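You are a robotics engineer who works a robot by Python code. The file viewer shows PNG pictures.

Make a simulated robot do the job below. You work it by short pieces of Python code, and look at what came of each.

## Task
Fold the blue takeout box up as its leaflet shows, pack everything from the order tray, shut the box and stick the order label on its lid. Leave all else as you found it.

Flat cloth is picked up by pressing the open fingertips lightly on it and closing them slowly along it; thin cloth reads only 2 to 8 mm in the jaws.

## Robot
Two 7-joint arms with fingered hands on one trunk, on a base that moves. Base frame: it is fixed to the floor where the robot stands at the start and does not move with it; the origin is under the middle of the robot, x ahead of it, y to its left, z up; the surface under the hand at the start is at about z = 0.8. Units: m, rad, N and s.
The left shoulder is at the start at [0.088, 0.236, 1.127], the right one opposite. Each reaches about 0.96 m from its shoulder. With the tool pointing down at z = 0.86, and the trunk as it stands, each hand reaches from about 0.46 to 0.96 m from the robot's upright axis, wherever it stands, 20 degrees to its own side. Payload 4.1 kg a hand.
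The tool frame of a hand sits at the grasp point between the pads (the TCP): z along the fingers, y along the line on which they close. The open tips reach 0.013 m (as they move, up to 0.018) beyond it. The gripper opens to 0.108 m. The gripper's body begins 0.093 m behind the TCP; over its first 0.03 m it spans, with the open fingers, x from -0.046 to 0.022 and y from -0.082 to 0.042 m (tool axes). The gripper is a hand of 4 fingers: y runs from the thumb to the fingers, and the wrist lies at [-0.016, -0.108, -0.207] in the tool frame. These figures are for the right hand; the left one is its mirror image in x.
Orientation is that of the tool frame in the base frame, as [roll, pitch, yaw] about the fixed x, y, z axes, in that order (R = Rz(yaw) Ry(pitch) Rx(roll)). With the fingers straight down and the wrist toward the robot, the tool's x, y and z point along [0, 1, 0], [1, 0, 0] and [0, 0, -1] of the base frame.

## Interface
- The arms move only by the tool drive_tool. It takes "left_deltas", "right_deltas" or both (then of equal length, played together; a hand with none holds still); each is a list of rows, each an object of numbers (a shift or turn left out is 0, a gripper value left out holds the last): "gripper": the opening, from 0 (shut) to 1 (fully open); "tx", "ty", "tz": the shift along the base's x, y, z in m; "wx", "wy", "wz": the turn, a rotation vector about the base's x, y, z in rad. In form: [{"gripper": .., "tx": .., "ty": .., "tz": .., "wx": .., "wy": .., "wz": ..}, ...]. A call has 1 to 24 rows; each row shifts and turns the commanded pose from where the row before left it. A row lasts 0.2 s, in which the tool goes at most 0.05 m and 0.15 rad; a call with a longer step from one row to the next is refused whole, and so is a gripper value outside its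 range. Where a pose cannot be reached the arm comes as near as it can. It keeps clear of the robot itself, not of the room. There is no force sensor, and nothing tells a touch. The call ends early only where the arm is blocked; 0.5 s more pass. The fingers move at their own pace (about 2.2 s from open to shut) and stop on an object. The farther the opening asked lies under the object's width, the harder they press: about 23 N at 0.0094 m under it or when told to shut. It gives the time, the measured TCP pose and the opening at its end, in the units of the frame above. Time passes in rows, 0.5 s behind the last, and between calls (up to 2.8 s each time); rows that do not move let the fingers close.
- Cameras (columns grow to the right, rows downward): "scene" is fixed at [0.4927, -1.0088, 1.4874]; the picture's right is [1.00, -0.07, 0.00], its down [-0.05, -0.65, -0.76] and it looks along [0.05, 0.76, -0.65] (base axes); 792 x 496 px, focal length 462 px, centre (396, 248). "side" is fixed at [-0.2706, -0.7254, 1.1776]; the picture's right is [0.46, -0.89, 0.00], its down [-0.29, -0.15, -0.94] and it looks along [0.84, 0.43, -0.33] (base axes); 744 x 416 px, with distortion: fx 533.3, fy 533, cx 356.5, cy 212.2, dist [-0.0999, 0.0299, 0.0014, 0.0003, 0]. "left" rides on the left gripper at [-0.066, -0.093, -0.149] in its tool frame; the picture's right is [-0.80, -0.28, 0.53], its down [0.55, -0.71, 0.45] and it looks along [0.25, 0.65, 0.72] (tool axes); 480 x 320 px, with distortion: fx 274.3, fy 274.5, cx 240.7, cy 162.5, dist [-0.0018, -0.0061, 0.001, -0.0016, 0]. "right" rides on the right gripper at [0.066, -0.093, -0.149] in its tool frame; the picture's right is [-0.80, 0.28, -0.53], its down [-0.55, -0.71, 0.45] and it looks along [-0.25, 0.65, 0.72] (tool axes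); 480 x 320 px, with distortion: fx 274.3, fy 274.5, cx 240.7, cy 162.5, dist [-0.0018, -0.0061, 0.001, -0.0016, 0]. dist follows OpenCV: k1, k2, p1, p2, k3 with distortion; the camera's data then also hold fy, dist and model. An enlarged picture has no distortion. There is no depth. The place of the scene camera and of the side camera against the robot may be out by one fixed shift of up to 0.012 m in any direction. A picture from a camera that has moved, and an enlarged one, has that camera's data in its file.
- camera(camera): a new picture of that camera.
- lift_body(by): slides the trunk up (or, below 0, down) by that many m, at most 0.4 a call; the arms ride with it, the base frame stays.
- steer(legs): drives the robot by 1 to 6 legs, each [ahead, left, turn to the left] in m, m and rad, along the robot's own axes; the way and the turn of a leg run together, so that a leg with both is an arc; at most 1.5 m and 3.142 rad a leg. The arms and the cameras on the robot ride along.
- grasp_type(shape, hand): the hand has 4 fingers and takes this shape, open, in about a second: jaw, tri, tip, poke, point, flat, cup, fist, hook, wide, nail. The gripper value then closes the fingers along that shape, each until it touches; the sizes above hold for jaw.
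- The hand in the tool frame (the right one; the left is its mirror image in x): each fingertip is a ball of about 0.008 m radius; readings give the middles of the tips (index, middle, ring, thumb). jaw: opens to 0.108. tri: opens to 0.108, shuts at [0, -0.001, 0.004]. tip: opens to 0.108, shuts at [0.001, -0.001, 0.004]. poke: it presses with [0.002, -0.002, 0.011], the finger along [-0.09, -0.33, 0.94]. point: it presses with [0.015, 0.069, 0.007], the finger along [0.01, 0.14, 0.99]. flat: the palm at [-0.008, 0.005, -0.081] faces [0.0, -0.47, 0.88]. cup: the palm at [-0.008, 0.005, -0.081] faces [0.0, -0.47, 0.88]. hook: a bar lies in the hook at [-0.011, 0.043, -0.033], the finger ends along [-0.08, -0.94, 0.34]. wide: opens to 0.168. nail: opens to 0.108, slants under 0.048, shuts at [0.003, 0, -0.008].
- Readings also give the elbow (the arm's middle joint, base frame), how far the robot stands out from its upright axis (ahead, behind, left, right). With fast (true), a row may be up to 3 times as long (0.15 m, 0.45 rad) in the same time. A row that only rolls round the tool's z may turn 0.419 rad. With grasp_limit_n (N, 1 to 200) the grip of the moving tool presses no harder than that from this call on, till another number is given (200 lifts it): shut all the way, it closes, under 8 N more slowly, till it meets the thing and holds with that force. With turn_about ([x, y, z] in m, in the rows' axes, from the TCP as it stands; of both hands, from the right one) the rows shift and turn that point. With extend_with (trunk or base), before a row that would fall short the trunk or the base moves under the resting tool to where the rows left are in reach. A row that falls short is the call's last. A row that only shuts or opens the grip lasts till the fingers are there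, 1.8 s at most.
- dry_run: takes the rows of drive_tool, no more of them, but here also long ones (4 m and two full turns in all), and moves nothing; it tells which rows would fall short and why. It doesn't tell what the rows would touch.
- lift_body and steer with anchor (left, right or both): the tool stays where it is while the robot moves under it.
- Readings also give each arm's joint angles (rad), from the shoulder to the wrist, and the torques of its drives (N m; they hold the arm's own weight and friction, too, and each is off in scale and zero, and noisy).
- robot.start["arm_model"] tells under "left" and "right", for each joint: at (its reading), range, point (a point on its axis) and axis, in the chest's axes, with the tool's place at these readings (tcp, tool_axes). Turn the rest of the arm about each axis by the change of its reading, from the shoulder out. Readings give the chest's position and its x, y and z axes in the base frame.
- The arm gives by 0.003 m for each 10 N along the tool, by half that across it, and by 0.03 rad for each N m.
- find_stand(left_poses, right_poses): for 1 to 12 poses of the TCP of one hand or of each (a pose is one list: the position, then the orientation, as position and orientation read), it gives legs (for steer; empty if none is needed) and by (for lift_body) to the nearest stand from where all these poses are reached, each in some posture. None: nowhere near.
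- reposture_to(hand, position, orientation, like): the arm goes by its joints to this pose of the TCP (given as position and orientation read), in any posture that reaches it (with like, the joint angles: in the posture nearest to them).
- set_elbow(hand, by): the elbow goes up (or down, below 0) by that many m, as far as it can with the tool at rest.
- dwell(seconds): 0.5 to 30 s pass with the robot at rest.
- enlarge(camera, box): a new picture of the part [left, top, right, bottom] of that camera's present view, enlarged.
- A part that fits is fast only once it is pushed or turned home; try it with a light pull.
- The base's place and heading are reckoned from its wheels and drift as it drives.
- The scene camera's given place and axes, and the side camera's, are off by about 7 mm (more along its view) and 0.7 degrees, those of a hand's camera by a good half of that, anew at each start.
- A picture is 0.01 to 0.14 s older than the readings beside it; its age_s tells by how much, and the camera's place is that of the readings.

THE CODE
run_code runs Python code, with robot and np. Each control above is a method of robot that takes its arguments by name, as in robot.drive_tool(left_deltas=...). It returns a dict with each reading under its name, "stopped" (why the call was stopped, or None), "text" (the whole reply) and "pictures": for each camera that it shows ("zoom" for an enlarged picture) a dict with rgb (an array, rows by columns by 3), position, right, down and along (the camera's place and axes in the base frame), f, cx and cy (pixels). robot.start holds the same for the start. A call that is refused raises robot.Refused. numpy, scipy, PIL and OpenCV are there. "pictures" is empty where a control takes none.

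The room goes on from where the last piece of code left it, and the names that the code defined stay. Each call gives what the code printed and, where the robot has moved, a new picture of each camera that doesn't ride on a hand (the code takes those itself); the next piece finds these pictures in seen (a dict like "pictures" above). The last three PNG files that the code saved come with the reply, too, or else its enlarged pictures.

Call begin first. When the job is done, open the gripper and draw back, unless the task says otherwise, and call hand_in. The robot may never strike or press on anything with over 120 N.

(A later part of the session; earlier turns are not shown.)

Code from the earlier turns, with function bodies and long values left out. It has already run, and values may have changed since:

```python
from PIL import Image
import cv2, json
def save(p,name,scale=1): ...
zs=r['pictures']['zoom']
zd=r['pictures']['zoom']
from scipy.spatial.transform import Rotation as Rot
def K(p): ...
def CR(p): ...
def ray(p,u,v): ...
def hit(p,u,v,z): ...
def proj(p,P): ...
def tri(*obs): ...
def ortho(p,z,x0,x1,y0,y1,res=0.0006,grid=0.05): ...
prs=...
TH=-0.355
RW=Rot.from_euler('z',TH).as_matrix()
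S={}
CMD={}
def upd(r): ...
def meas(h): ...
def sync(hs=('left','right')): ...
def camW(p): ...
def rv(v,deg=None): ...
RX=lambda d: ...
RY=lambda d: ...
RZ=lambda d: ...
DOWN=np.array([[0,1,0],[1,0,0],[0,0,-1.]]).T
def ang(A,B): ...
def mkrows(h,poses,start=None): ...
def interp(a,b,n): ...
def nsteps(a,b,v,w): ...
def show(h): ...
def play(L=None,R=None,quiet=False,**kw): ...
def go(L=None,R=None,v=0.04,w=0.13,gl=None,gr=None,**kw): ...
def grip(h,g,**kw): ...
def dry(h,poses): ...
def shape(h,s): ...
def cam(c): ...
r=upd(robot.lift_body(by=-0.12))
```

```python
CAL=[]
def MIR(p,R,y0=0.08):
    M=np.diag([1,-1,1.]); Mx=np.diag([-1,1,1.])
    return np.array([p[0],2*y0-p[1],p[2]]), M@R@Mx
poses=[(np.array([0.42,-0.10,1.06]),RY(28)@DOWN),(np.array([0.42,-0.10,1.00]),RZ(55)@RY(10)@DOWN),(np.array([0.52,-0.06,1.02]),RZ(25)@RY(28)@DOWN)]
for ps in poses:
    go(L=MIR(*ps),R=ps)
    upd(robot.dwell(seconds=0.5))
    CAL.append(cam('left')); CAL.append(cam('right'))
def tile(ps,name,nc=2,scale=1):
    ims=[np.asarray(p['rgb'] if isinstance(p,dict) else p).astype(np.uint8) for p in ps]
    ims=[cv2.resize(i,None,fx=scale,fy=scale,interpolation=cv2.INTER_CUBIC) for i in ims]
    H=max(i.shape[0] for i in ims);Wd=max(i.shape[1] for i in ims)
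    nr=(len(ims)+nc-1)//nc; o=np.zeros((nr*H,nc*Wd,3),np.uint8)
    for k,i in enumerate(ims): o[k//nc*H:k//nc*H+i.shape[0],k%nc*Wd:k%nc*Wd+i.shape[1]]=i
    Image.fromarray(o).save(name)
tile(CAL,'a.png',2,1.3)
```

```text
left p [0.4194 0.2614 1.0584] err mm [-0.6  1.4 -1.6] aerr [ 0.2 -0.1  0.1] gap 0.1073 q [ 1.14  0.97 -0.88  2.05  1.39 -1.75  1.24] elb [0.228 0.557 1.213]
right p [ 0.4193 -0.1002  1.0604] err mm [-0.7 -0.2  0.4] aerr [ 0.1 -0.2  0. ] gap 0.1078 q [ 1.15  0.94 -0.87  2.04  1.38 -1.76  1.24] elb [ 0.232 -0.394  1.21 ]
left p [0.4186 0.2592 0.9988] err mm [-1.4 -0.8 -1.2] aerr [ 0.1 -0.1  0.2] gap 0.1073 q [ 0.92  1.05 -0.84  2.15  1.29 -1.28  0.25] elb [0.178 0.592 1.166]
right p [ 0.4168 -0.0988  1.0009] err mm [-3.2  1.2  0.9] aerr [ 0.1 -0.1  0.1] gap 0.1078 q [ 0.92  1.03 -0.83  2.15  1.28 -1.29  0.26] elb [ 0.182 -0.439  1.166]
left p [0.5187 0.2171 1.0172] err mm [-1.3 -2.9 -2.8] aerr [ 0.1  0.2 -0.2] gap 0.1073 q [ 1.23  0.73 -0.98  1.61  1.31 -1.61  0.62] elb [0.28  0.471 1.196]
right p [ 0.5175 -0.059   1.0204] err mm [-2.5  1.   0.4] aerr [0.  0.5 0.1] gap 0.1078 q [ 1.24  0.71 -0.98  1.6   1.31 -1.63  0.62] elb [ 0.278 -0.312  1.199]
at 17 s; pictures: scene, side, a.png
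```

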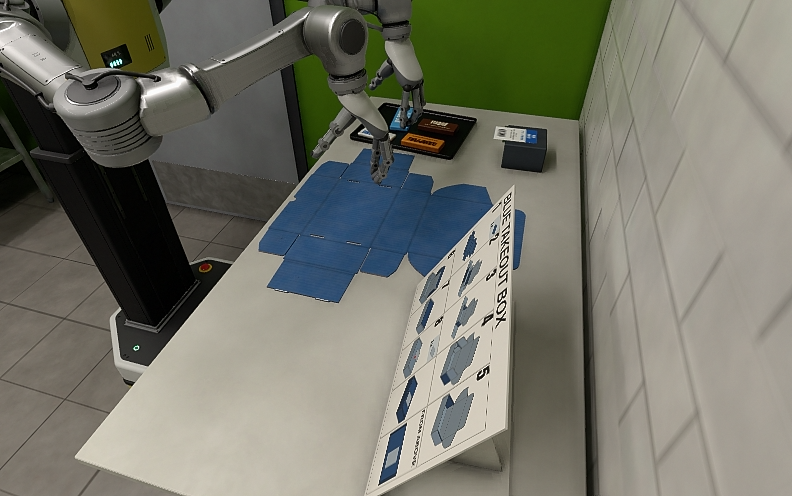

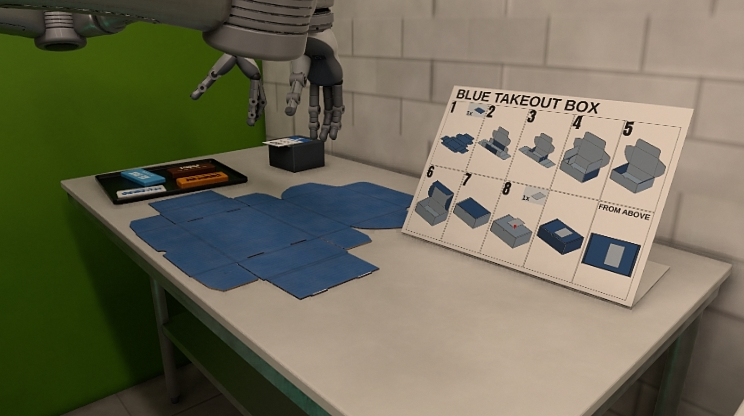

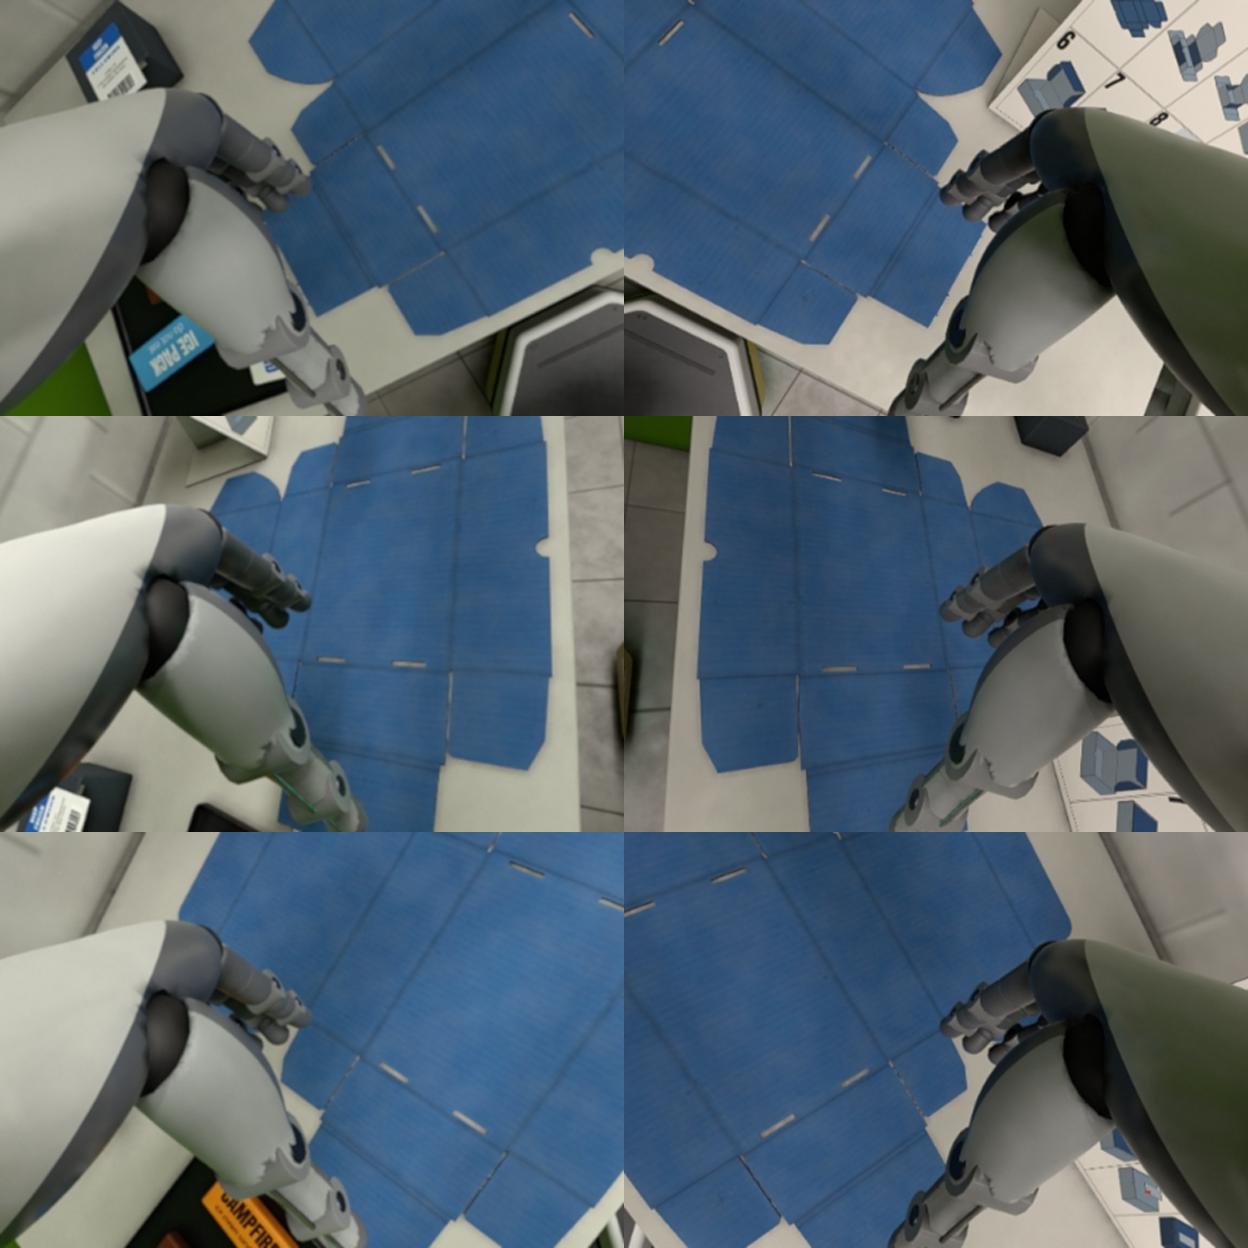

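```python
from scipy.optimize import least_squares
obsT=[{'LB':(386,157),'LF':(428,219),'RB':(581,25),'lidL':(249,42),'eLB':(293,129),'eLF':(415,334)},
{'LB':(671,33),'RB':(862,167),'RF':(820,226),'lidR':(1001,55),'eRB':(957,146),'eRF':(830,344),'iRF':(927,327)},
{'RB':(358,484),'RF':(426,469),'LB':(332,660),'LF':(409,664),'eLF':(528,769),'eRB':(302,452)},
{'LF':(826,477),'LB':(893,492),'RF':(839,669),'RB':(916,666),'eRF':(719,772),'eLB':(953,463)},
{'RB':(527,870),'LB':(394,1073),'LF':(469,1122),'eLB':(282,1081)},
{'LB':(728,875),'RB':(855,1078),'RF':(778,1126),'eRB':(968,1089)}]
OBS=[]
for k,o in enumerate(obsT):
    for n,(u,v) in o.items(): OBS.append((CAL[k],n,(u-k%2*624)/1.3,(v-k//2*416)/1.3,0.8))
zsW=camW(zs);zsW['name']='scene';zdW=camW(zd);zdW['name']='side'
for n,(u,v) in {'LF':(450,203),'LB':(576,222),'RF':(306,420),'RB':(450,447),'eRF':(75,478),'eRB':(585,580),'eLF':(355,122),'eLB':(758,181),'iRF':(107,622),'iRB':(391,682),'iLF':(490,73),'iLB':(691,100),'lidL':(973,226)}.items(): OBS.append((zsW,n,u/1.5,v/1.5,1.0))
for n,(u,v) in {'LF':(308,241),'LB':(441,208),'RF':(518,362),'RB':(664,317),'eRF':(408,485),'eRB':(916,314),'iRF':(670,513),'iRB':(941,408),'iLF':(141,185),'iLB':(362,140),'lidL':(705,113),'eLF':(78,247),'eLB':(521,149)}.items(): OBS.append((zdW,n,u/1.5,v/1.5,1.0))
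CN=['left','right','scene','side']
def corr(p,c):
    q=dict(p); M=CR(p)
    q['position']=np.asarray(p['position'])+M.T@c[:3]
    M2=(M.T@rv(c[3:])).T
    q['right'],q['down'],q['along']=M2; return q
def BA(OBS,fixed={},flat=()):
    names=sorted({o[1] for o in OBS}-set(fixed))
    X0=[]
    for n in names:
        ob=[o for o in OBS if o[1]==n]; X0.append(hit(ob[0][0],ob[0][2],ob[0][3],0.81))
    x0=np.r_[np.zeros(24),np.ravel(X0),0.81]
    def res(x):
        C={c:x[6*i:6*i+6] for i,c in enumerate(CN)}; P={n:x[24+3*i:27+3*i] for i,n in enumerate(names)}; P.update(fixed)
        r=[]
        for p,n,u,v,s in OBS: r+=list((proj(corr(p,C[p['name']]),P[n])[0]-(u,v))/s)
        for c in CN:
            s=(0.003,0.006) if c in('left','right') else (0.015,0.015)
            r+=list(C[c][:3]/s[0])+list(C[c][3:]/s[1])
        for n in flat: r.append((P[n][2]-x[-1])/0.001)
        return np.array(r)
    s=least_squares(res,x0,loss='soft_l1'); x=s.x
    r=res(x)
    return {c:x[6*i:6*i+6] for i,c in enumerate(CN)},{n:x[24+3*i:27+3*i] for i,n in enumerate(names)},x[-1],r[:2*len(OBS)].reshape(-1,2)
FLAT=['LF','LB','RF','RB','eLF','eLB','eRF','eRB','iRF','iRB','iLF','iLB','lidR']
CC,PT,z0,rr=BA(OBS,flat=['LF','LB','RF','RB','lidR'])
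for c in CC: print(c,CC[c])
for n in PT: print(n,PT[n])
print(z0,np.sqrt((rr**2).mean()),np.abs(rr).max())
```

```text
left [-0.0002  0.0056 -0.0001 -0.0025  0.0042  0.0101]
right [-0.0009  0.0017 -0.0019 -0.0001 -0.002   0.0033]
scene [-0.      0.0154  0.01   -0.0048  0.0082  0.0146]
side [-0.0039  0.014   0.0003  0.0038 -0.0074  0.001 ]
LB [0.5132 0.1999 0.8016]
LF [0.4251 0.2011 0.8011]
RB [ 0.5091 -0.0404  0.8018]
RF [ 0.4211 -0.039   0.8017]
eLB [0.6194 0.2779 0.8018]
eLF [0.322  0.2857 0.7999]
eRB [ 0.6125 -0.1245  0.8012]
eRF [ 0.3162 -0.1195  0.8012]
iLB [0.5495 0.3743 0.8011]
iLF [0.3947 0.3768 0.8008]
iRB [ 0.5403 -0.2175  0.8009]
iRF [ 0.3851 -0.2153  0.8005]
lidL [0.7673 0.2633 0.8013]
lidR [ 0.7601 -0.1121  0.8015]
0.8015499390461691 0.6638184897504233 4.600539679140017
at 17 s; pictures: none, as the robot has not moved
```

```python
def fix(p): return corr(p,CC[p['name']])
def shot(c): return fix(cam(c))
def zoom(c,box):
    r=robot.enlarge(camera=c,box=[int(b) for b in box]); p=camW(r['pictures']['zoom']); p['name']=c; return fix(p)
def seenc(c):
    p=camW(seen[c]); p['name']=c; return fix(p)
def inframe(p,o,R):
    q=dict(p); q['position']=R.T@(np.asarray(p['position'])-o)
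    for k in('right','down','along'): q[k]=R.T@np.asarray(p[k])
    return q
BO=np.array([0.4671,0.0804,0.0]); BR=RZ(-0.97)
Image.fromarray(ortho(inframe(fix(zsW),BO,BR),0.8013,-0.22,0.45,-0.35,0.35,res=0.0005)).save('a.png')
Image.fromarray(ortho(inframe(fix(CAL[4]),BO,BR),0.8013,-0.22,0.45,-0.35,0.35,res=0.0005)).save('b.png')
Image.fromarray(ortho(inframe(fix(zdW),BO,BR),0.8013,-0.22,0.45,-0.35,0.35,res=0.0005)).save('c.png')
```

```text
at 17 s; pictures: a.png, b.png, c.png
```

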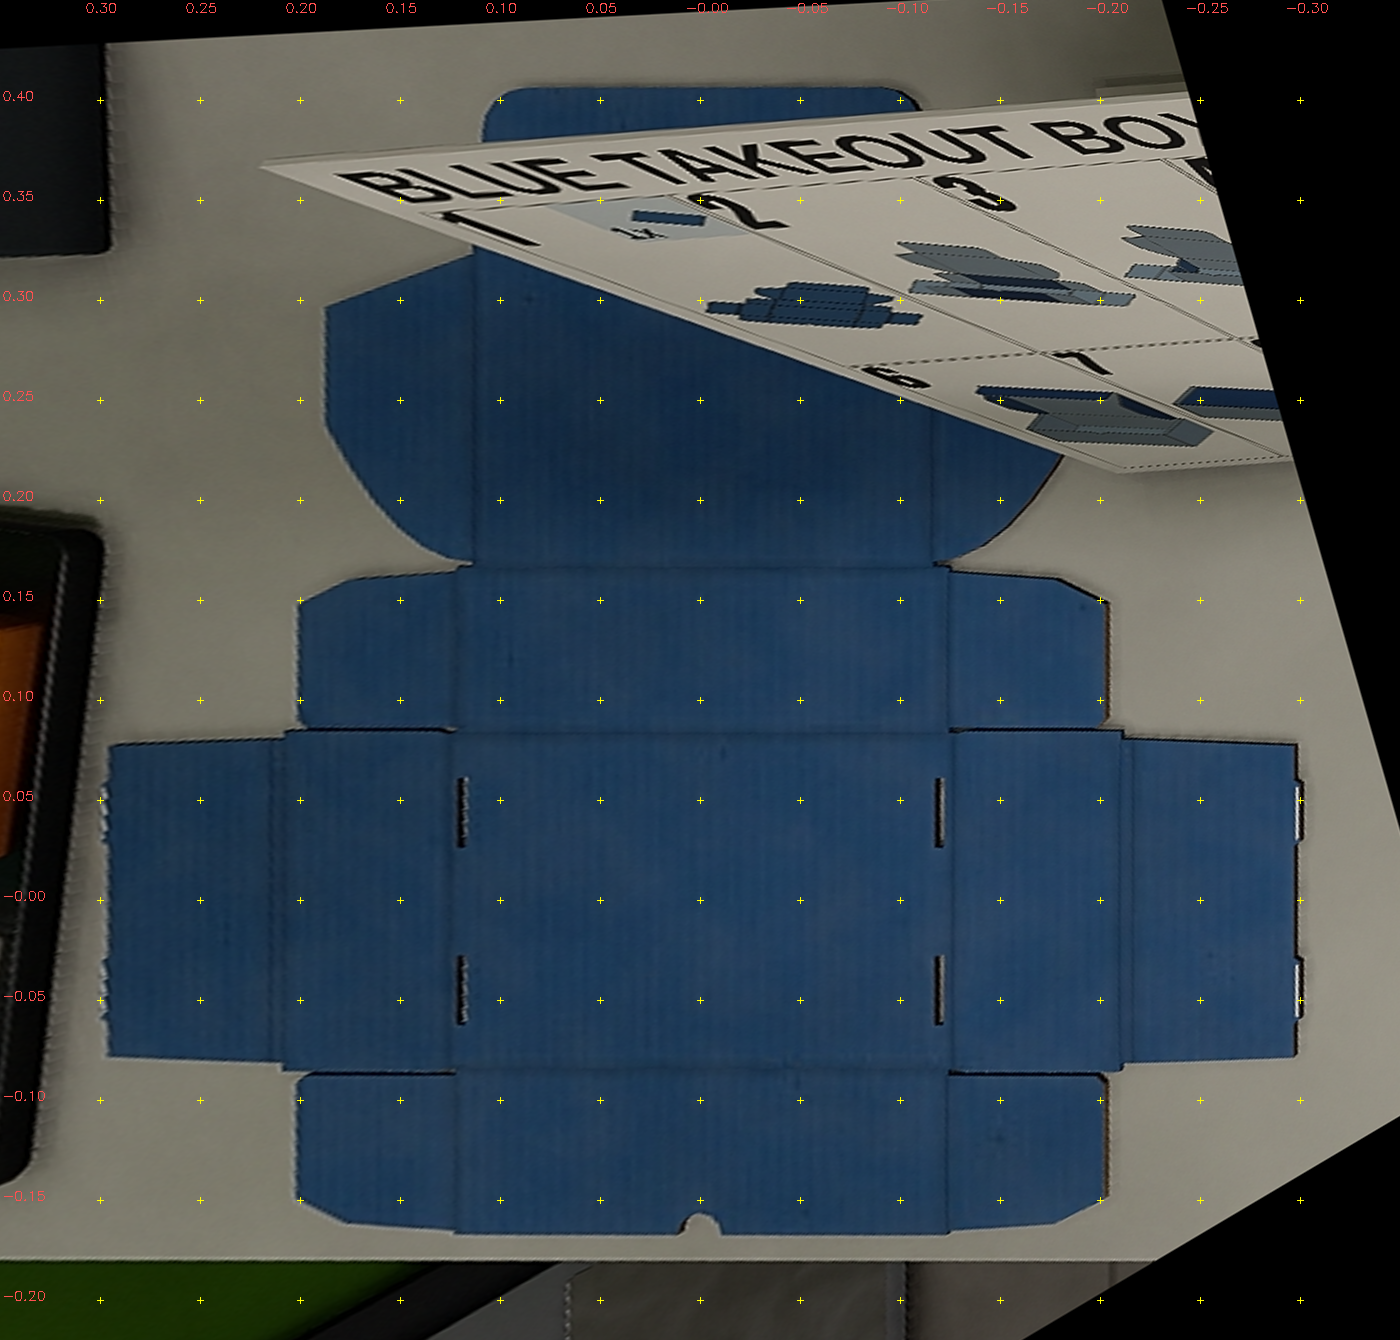

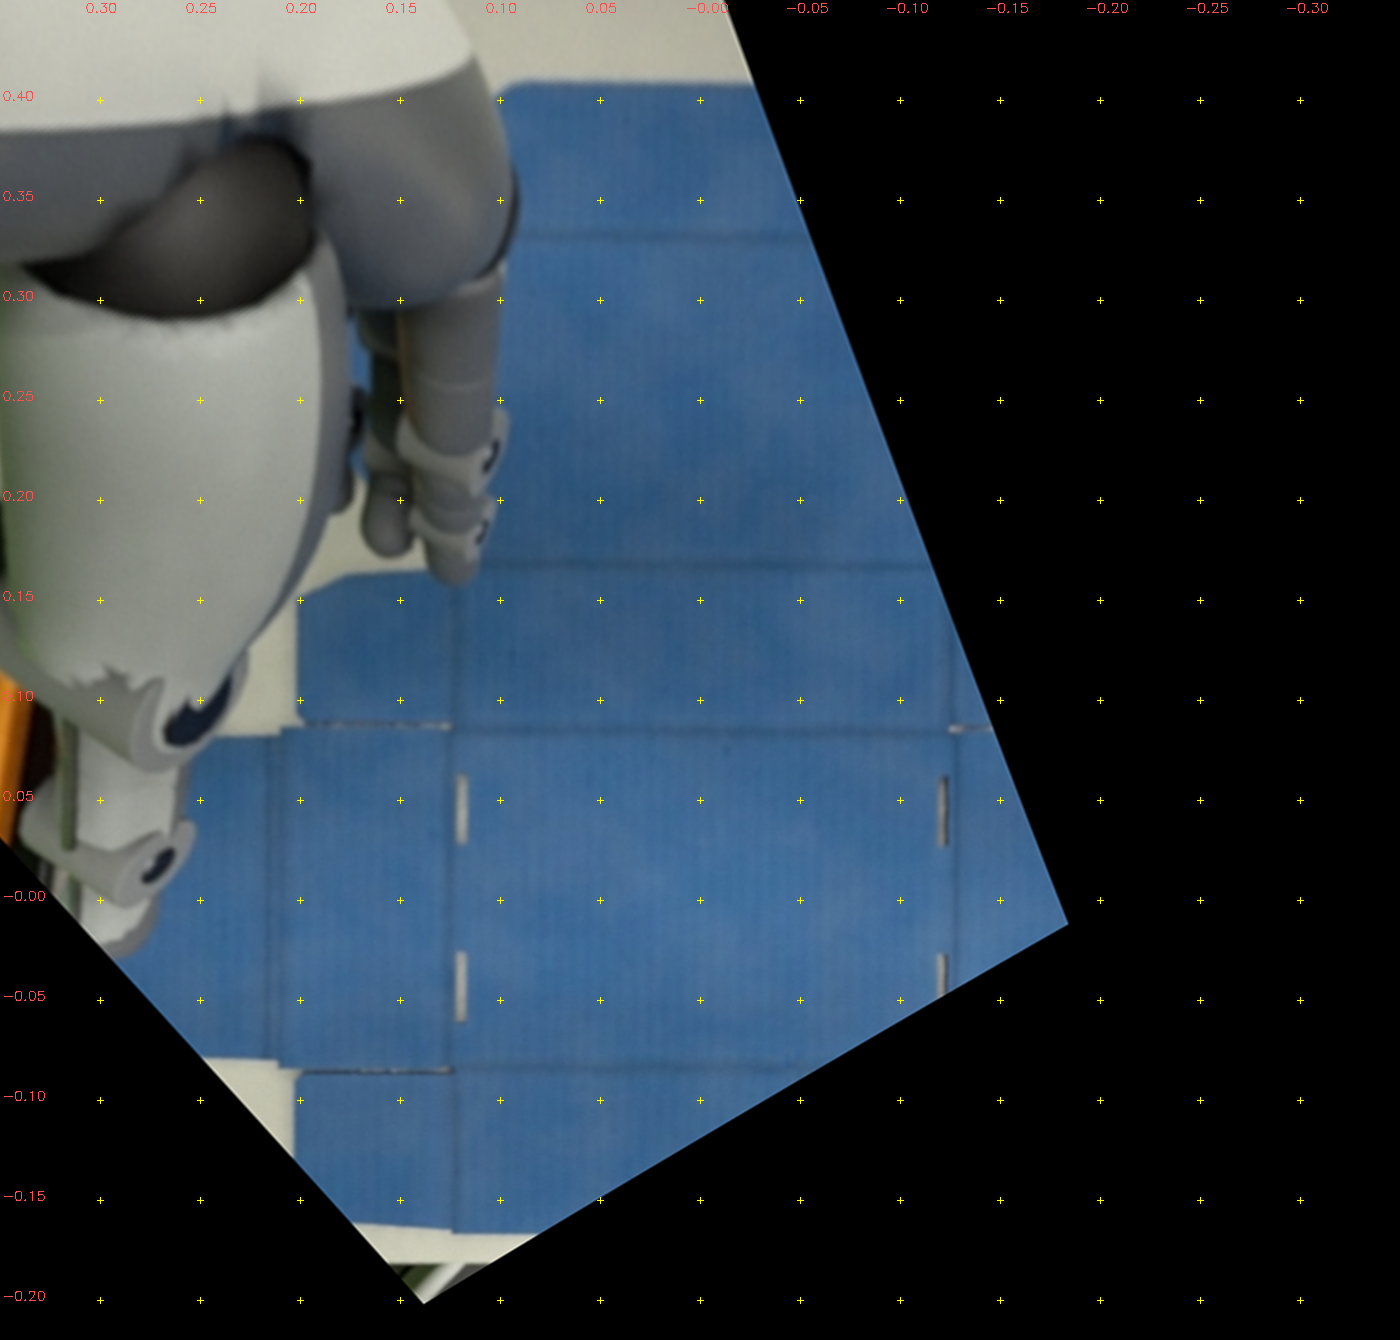

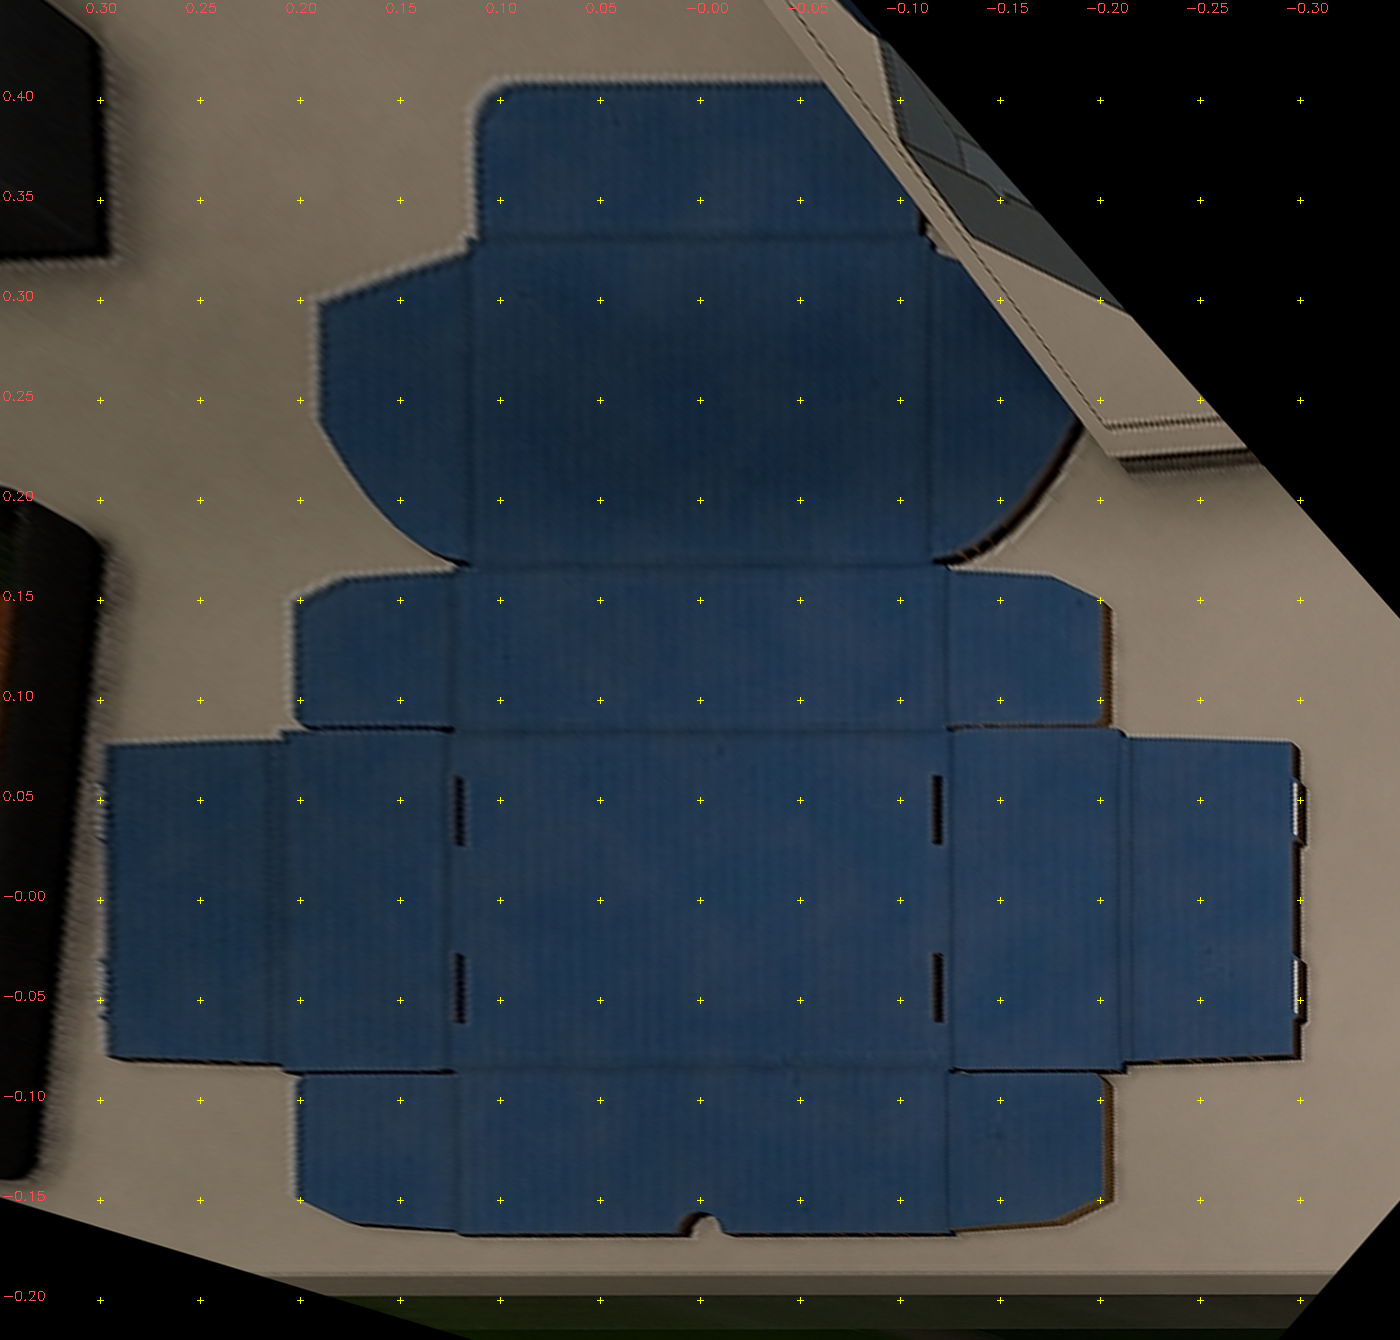

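```python
OW=RW@np.array([0.4671,0.0804,0.7985])
TH=-0.355-np.radians(0.97); RW=Rot.from_euler('z',TH).as_matrix()
def toW(p): return RW.T@(np.asarray(p,float)-OW)
def meas(h): return toW(S[h+'_position']), RW.T@Rot.from_euler('xyz',S[h+'_orientation']).as_matrix()
def camW(p):
    q=dict(p); q['position']=toW(p['position'])
    for k in('right','down','along'): q[k]=RW.T@np.asarray(p[k],float)
    return q
def show(h):
    p,R=meas(h); c=CMD[h]
    print(h,'p',p,'err',((p-c[0])*1000).round(1),'aerr',np.degrees(Rot.from_matrix(R@c[1].T).as_rotvec()).round(1),'gap',S[h+'_finger_gap'],'q',np.round(S[h+'_joint angles'],2),'elb',toW(S[h+'_elbow']).round(3))
def tips(h):
    p,R=meas(h); return p+np.array(S[h+'_fingertips'])@R.T
FIXC={c:seenc(c) for c in('scene','side')}
def look(c,P,half=0.12,asp=None):
    p=FIXC[c]; uv=proj(p,P)[0]; d=(np.asarray(P)-p['position'])@p['along']
    H,Wd=p['rgb'].shape[:2]; w=max(p['f']*half/d,Wd/12.); hh=w*H/Wd
    u=np.clip(uv[0],w,Wd-w); v=np.clip(uv[1],hh,H-hh)
    return zoom(c,[u-w,v-hh,u+w,v+hh])
def mark(p,P,col=(255,0,0),r=0.008):
    im=np.ascontiguousarray(np.asarray(p['rgb']).astype(np.uint8)).copy()
    for X in np.reshape(P,(-1,3)):
        uv=proj(p,X)[0]; d=(X-p['position'])@p['along']
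        cv2.circle(im,(int(round(uv[0])),int(round(uv[1]))),max(2,int(p['f']*r/d)),col,1,cv2.LINE_AA)
    q=dict(p); q['rgb']=im; return q
sync(); print(toW(S['chest position']),FIXC['scene']['position'],FIXC['side']['position'])
go(L=(np.array([0.0,0.25,0.25]),DOWN),R=(np.array([-0.08,-0.36,0.15]),RZ(70)@DOWN))
ims=[]
shape('right','nail')
for g in(1,0.44,0.2,0.0):
    grip('right',g,quiet=True); print(g,S['right_finger_gap'],S['right_fingertips'])
    z=look('side',meas('right')[0]+[0,0,0.03],0.11); ims.append(mark(z,tips('right')))
tile(ims,'a.png')
```

```text
[-0.6178 -0.0137  0.4435] [ 0.3606 -0.8514  0.6707] [-0.4599 -0.8632  0.3658]
left p [-0.0018  0.25    0.2506] err [-1.8  0.   0.6] aerr [-0.2  0.3  0. ] gap 0.1073 q [ 0.9   1.15 -0.84  2.21  0.86 -1.43  1.18] elb [-0.319  0.532  0.387]
right p [-0.0773 -0.3575  0.149 ] err [ 2.7  2.5 -1. ] aerr [-0.1  0.2  0. ] gap 0.1078 q [ 0.53  1.38 -0.59  2.02  1.77 -1.   -0.62] elb [-0.412 -0.609  0.393]
right nail [[0.0007, 0.0599, 0.0038], [-0.0101, -0.0038, -0.0497], [-0.0271, -0.0084, -0.0552], [-0.0064, -0.0603, 0.0019]] 0.1039
1 0.1039 [[0.0007, 0.0599, 0.0038], [-0.0101, -0.0035, -0.0509], [-0.026, -0.0078, -0.0603], [-0.0064, -0.0603, 0.0019]]
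0.44 0.0481 [[0.0002, 0.031, -0.0082], [-0.0101, -0.0035, -0.0509], [-0.026, -0.0078, -0.0603], [-0.0025, -0.0321, -0.008]]
0.2 0.0217 [[0.0021, 0.0187, -0.0077], [-0.0101, -0.0035, -0.0509], [-0.0273, -0.0076, -0.0594], [0.0, -0.0191, -0.0089]]
0.0 0.0 [[0.0047, 0.0065, -0.0076], [-0.0097, -0.0038, -0.0547], [-0.0279, -0.008, -0.0626], [0.0038, -0.0043, -0.0101]]
at 26 s; pictures: scene, side, a.png
```

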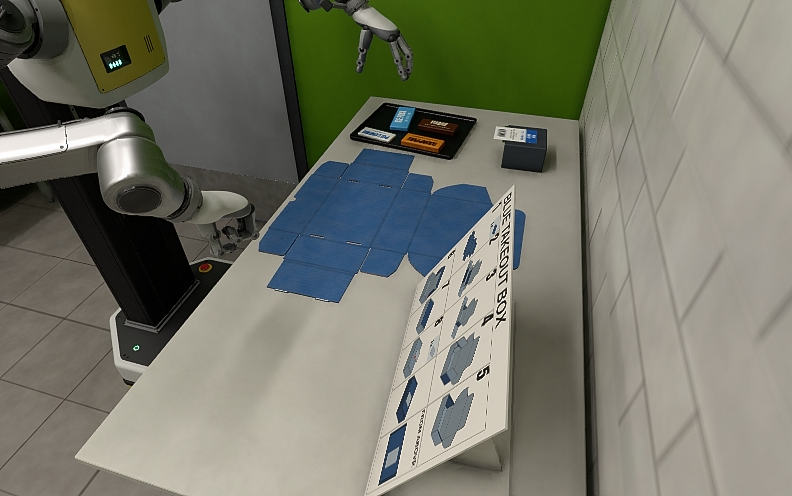

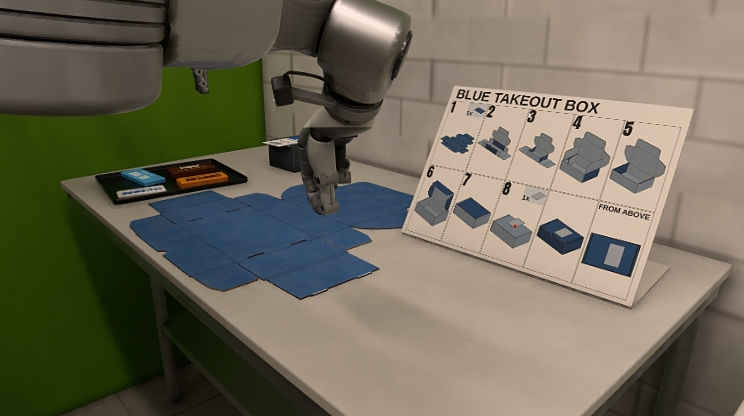

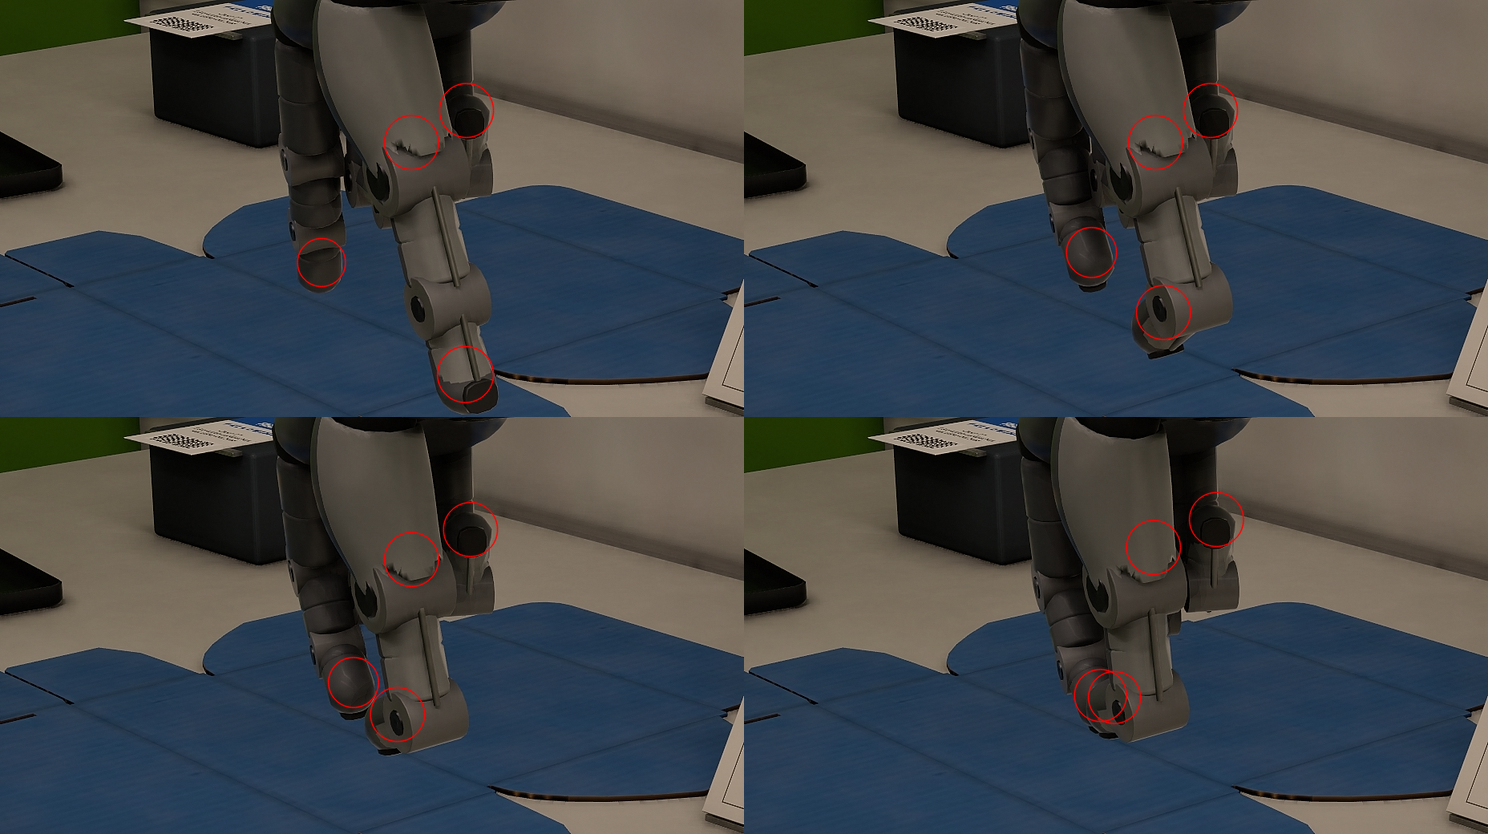

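```python
go(R=(np.array([-0.08,-0.40,0.15]),RZ(-30)@DOWN))
ims=[]
def tipsz(h): print(S[h+'_shape'],S[h+'_finger_gap'],S[h+'_fingertips'])
for g in(0.44,0.25,0.1):
    grip('right',g,quiet=True); tipsz('right')
    z=look('side',meas('right')[0]+[0,0,0.015],0.07); ims.append(mark(z,tips('right')))
shape('right','jaw'); grip('right',0.1,quiet=True); tipsz('right')
z=look('side',meas('right')[0]+[0,0,0.015],0.07); ims.append(mark(z,tips('right')))
tile(ims,'a.png'); ims=[]
for s in('point','poke','flat','hook','wide','jaw'):
    shape('right',s)
    z=look('side',meas('right')[0]+[0,0,0.06],0.2); ims.append(mark(z,tips('right')))
tile(ims,'b.png')
```

```text
right p [-0.0787 -0.4     0.15  ] err [1.3 0.  0. ] aerr [ 0.1 -0.5 -0.4] gap 0.0 q [ 0.33  1.18 -0.57  2.31  0.5  -1.6   1.5 ] elb [-0.432 -0.589  0.306]
nail 0.0453 [[-0.0004, 0.0307, -0.0067], [-0.0095, -0.0033, -0.0511], [-0.0267, -0.0082, -0.0602], [-0.0019, -0.0317, -0.0093]]
nail 0.0267 [[0.0017, 0.0217, -0.0081], [-0.0095, -0.0033, -0.0511], [-0.0267, -0.0082, -0.0602], [0.0004, -0.0212, -0.0084]]
nail 0.0105 [[0.003, 0.0143, -0.0069], [-0.0096, -0.0042, -0.0517], [-0.0267, -0.0082, -0.0602], [0.0012, -0.0145, -0.009]]
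right jaw [[0.0082, 0.0588, 0.0042], [-0.0095, 0.056, 0.0051], [-0.0282, 0.0541, 0.0017], [-0.0076, -0.0601, 0.0021]] 0.1017
jaw 0.0101 [[0.0086, 0.0134, 0.0047], [-0.01, 0.013, 0.0052], [-0.027, 0.0132, -0.0003], [0.0002, -0.0139, 0.0031]]
right point [[0.0172, 0.0731, -0.0021], [-0.0097, -0.0073, -0.0593], [-0.0275, -0.01, -0.0646], [0.0124, 0.0472, -0.0216]] 0.0001
right poke [[0.0017, 0.0056, 0.0052], [-0.0093, -0.004, -0.0455], [-0.0268, -0.0074, -0.0548], [0.0069, -0.001, -0.0416]] 0.0001
right flat [[0.0111, 0.1029, -0.025], [-0.0124, 0.1078, -0.0152], [-0.0355, 0.1017, -0.0219], [0.0143, 0.0506, -0.0274]] 0.0001
right hook [[0.0095, 0.0537, -0.0113], [-0.0106, 0.042, -0.0096], [-0.0302, 0.0379, -0.0143], [0.0129, 0.0487, -0.0253]] 0.0404
right wide [[0.009, 0.0906, -0.0191], [-0.0104, 0.0897, -0.0179], [-0.0282, 0.0859, -0.0191], [-0.0103, -0.0877, -0.0135]] 0.1578
right jaw [[0.0093, 0.0631, 0.0036], [-0.009, 0.0666, 0.0025], [-0.0283, 0.0676, -0.0023], [-0.008, -0.0617, 0.0015]] 0.1072
at 44 s; pictures: scene, side, a.png, b.png
```

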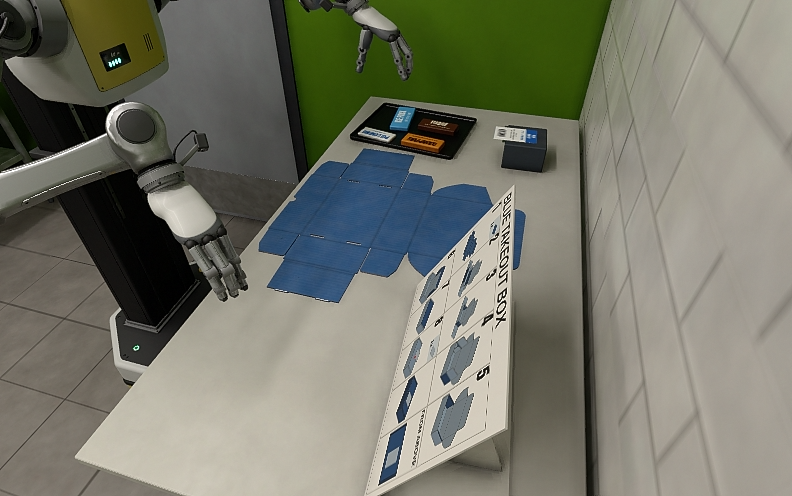

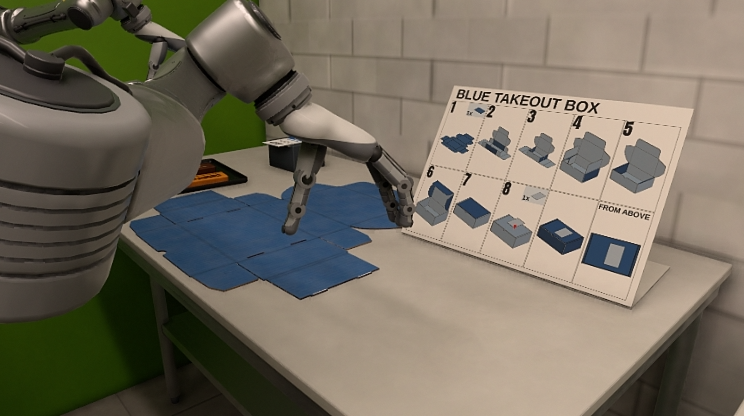

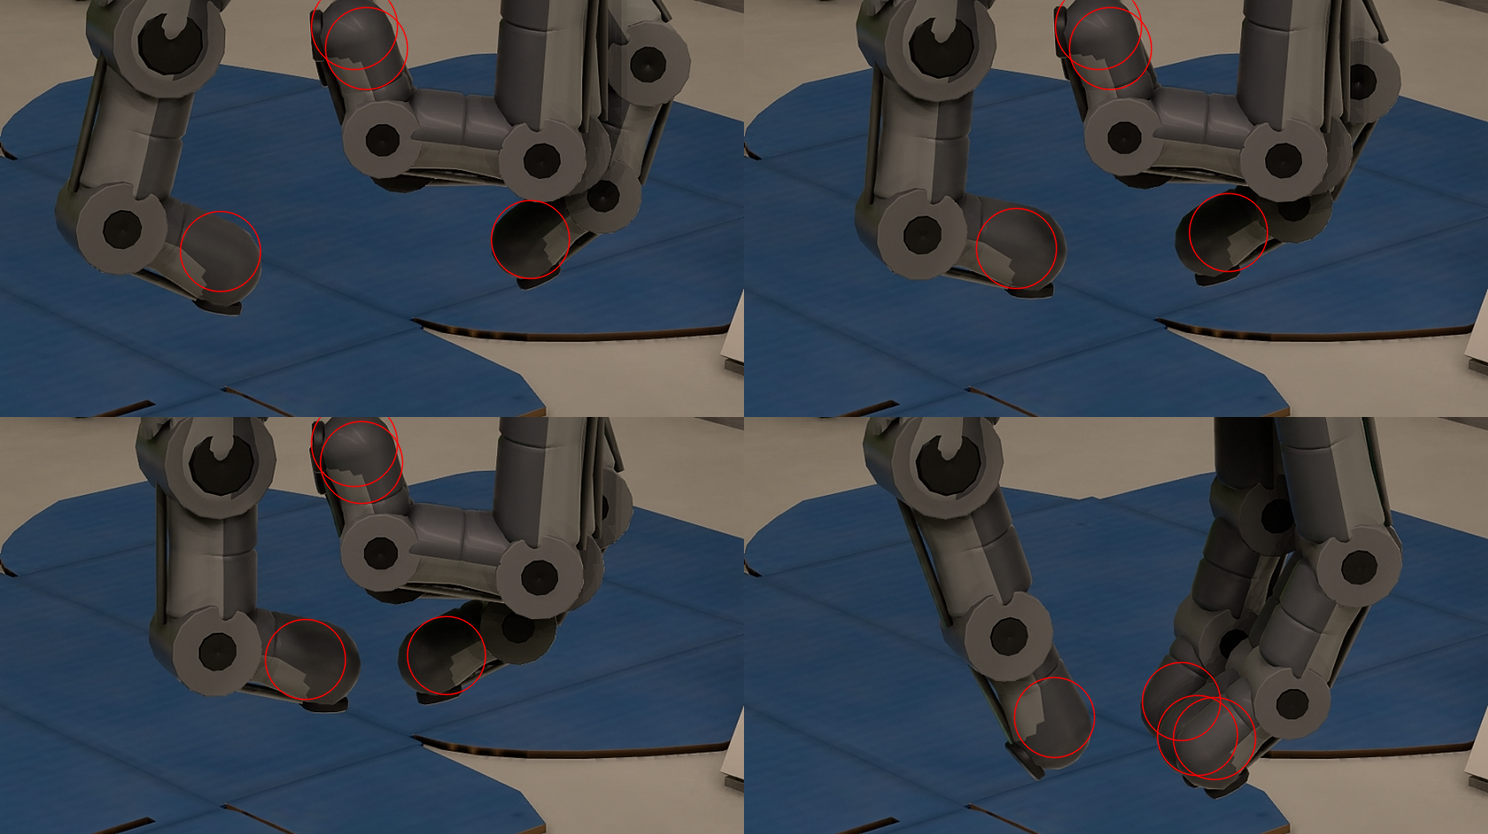

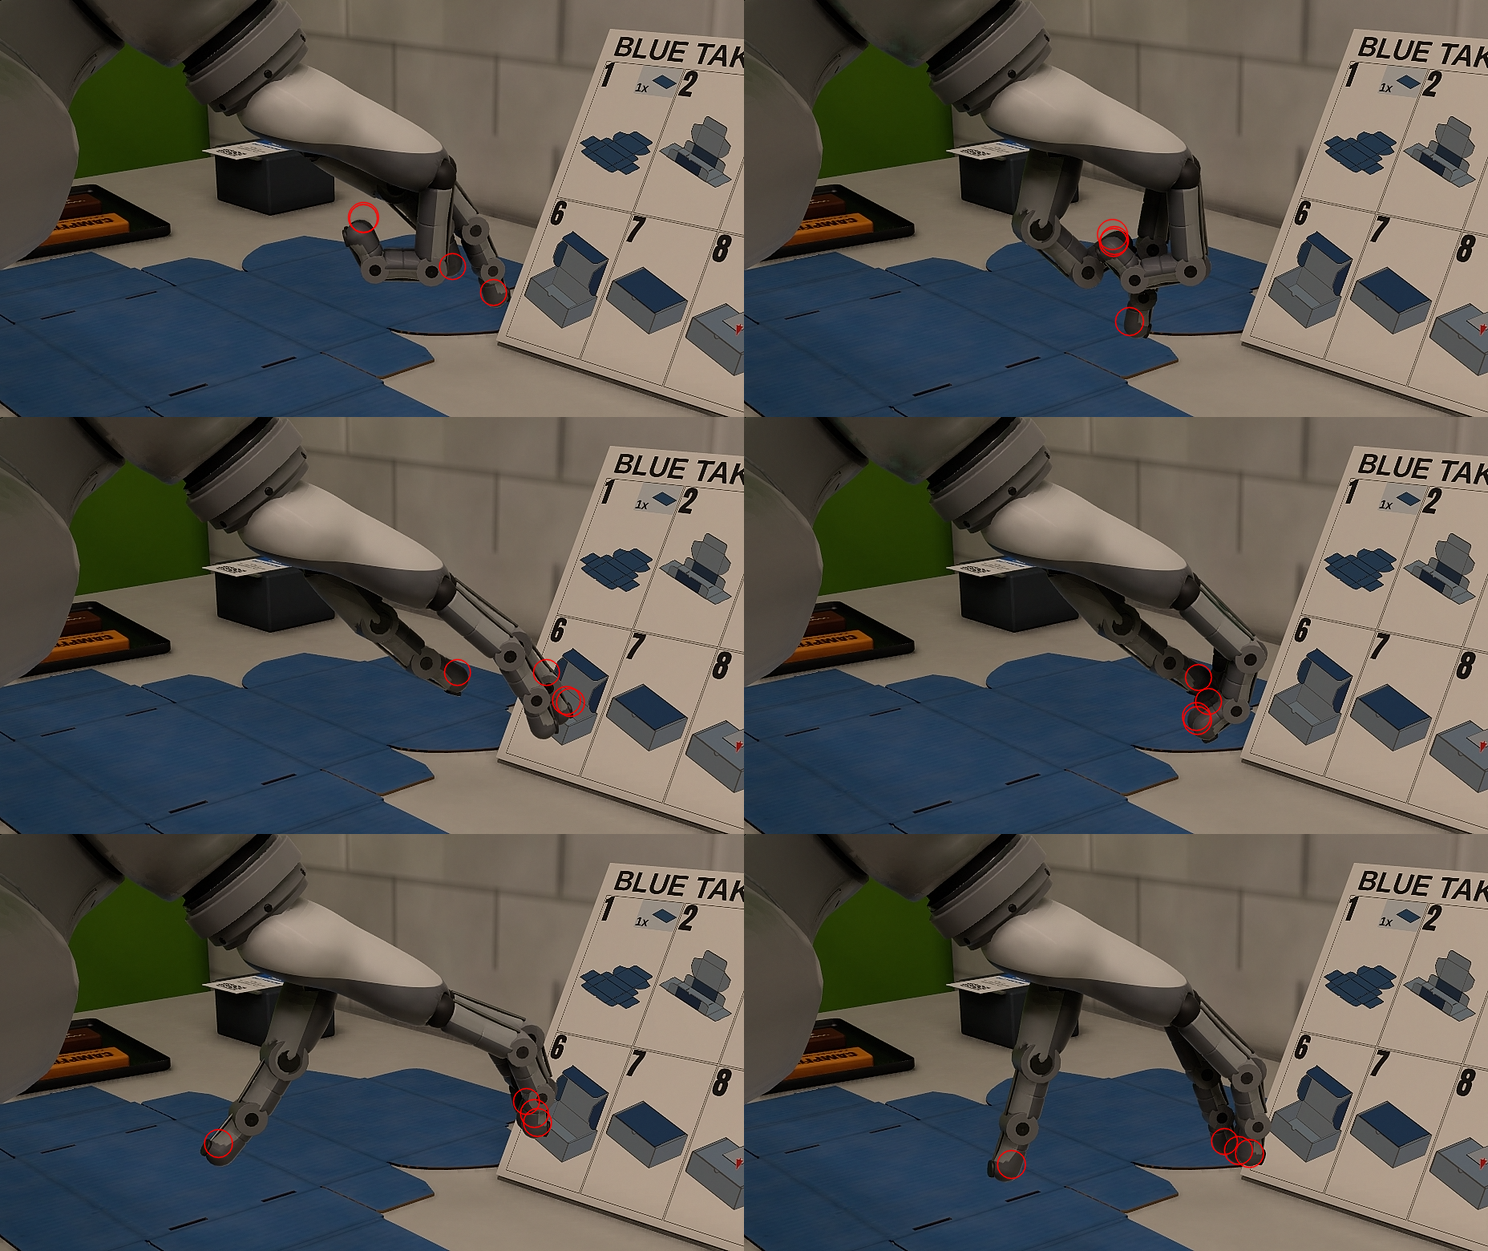

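```python
AM=robot.start['arm_model']
def fk(h,q):
    m=AM[h]; R=np.eye(3); t=np.zeros(3); P=[];A=[]
    for i in range(7):
        p=R@np.array(m['point'][i])+t; a=R@np.array(m['axis'][i]); a/=np.linalg.norm(a)
        P.append(p);A.append(a)
        Ri=rv(a*(q[i]-m['at'][i])); R=Ri@R; t=Ri@(t-p)+p
    C=RW.T@np.array(S['chest axes']).T; c=toW(S['chest position'])
    return C@(R@np.array(m['tcp'])+t)+c, C@R@np.array(m['tool_axes']).T, np.array(P)@C.T+c, np.array(A)@C.T
def jac(h,q):
    p,R,P,A=fk(h,q); return np.vstack([np.cross(A,p-P).T,A.T])
def tau(h): return np.array(S[h+'_joint torques'])
def force(h,t0):
    J=jac(h,S[h+'_joint angles'])[:3]; w=np.array([1,1,1,1.5,4,4,4.])
    return np.linalg.lstsq(J.T*w[:,None],(tau(h)-t0)*w,rcond=None)[0]
for h in('left','right'):
    p,R,P,A=fk(h,S[h+'_joint angles']); print(p-meas(h)[0],ang(R,meas(h)[1]))
sync()
RL=RZ(-80)@DOWN
go(L=(np.array([0.02,0.0,0.06]),RL),R=(np.array([-0.2,-0.30,0.15]),RZ(20)@DOWN))
go(L=(np.array([0.02,0.0,0.026]),RL),v=0.015)
t0=None
for z in np.arange(0.022,0.0105,-0.0015):
    go(L=(np.array([0.02,0.0,z]),RL),quiet=True)
    if t0 is None: t0=tau('left')
    print(round(z,4),meas('left')[0],tips('left')[:,2],np.array(S['left_fingertips'])[:,2],force('left',t0).round(1))
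    if force('left',t0)[2]<-7: break
tile([mark(look('side',[0.02,0,0.02],0.13),tips('left')),mark(look('scene',[0.02,0,0.02],0.13),tips('left'))],'a.png')
```

```text
[-0.0022 -0.0002  0.0035] 0.007262256087961281
[-0.0025 -0.0005  0.0018] 0.0038413019069375347
left p [ 0.0222 -0.0003  0.0623] err [ 2.2 -0.3  2.3] aerr [-0.4  0.2  0.1] gap 0.1073 q [ 1.05  0.62 -1.16  1.6   1.41 -0.89 -0.35] elb [-0.213  0.369  0.313]
right p [-0.186  -0.3088  0.1483] err [14.  -8.8 -1.7] aerr [ 0.4  0.  -4.4] gap 0.1054 q [ 1.69  1.6  -2.54  2.52 -0.06 -0.71  1.82] elb [-0.405 -0.595  0.565]
left p [0.0201 0.001  0.0242] err [ 0.1  1.  -1.8] aerr [-0.2 -0.   0.1] gap 0.1073 q [ 1.01  0.59 -1.18  1.55  1.39 -0.86 -0.39] elb [-0.217  0.363  0.296]
0.022 [0.0201 0.0012 0.0244] [0.0207 0.0201 0.0241 0.0226] [0.0039 0.0045 0.0005 0.0016] [0. 0. 0.]
0.0205 [0.0213 0.0017 0.0207] [0.017  0.0164 0.0204 0.0189] [0.0039 0.0045 0.0005 0.0016] [ 0.3 -0.1 -0.5]
0.019 [0.0229 0.0002 0.0198] [0.0161 0.0155 0.0195 0.018 ] [0.0039 0.0045 0.0005 0.0016] [-1.1  0.7  1.9]
0.0175 [ 0.0222 -0.0003  0.0182] [0.0145 0.0139 0.0179 0.0164] [0.0039 0.0045 0.0005 0.0016] [ 0.6 -0.4 -1.7]
0.016 [0.0218 0.0004 0.0158] [0.0121 0.0115 0.0155 0.014 ] [0.0039 0.0045 0.0005 0.0016] [-0.8  0.9  0.8]
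0.0145 [0.0226 0.0006 0.0163] [0.0128 0.0123 0.0164 0.0143] [0.0039 0.0045 0.0005 0.0016] [-0.6  0.6 -2.5]
0.013 [0.0224 0.0017 0.0154] [0.0123 0.0126 0.0158 0.013 ] [0.0039 0.0037 0.0005 0.0016] [-0.   0.4 -3.6]
0.0115 [0.022  0.0018 0.0151] [0.0121 0.0119 0.0157 0.0126] [0.0039 0.0042 0.0005 0.0016] [-0.9  1.5 -3.9]
at 53 s; pictures: scene, side, a.png
```

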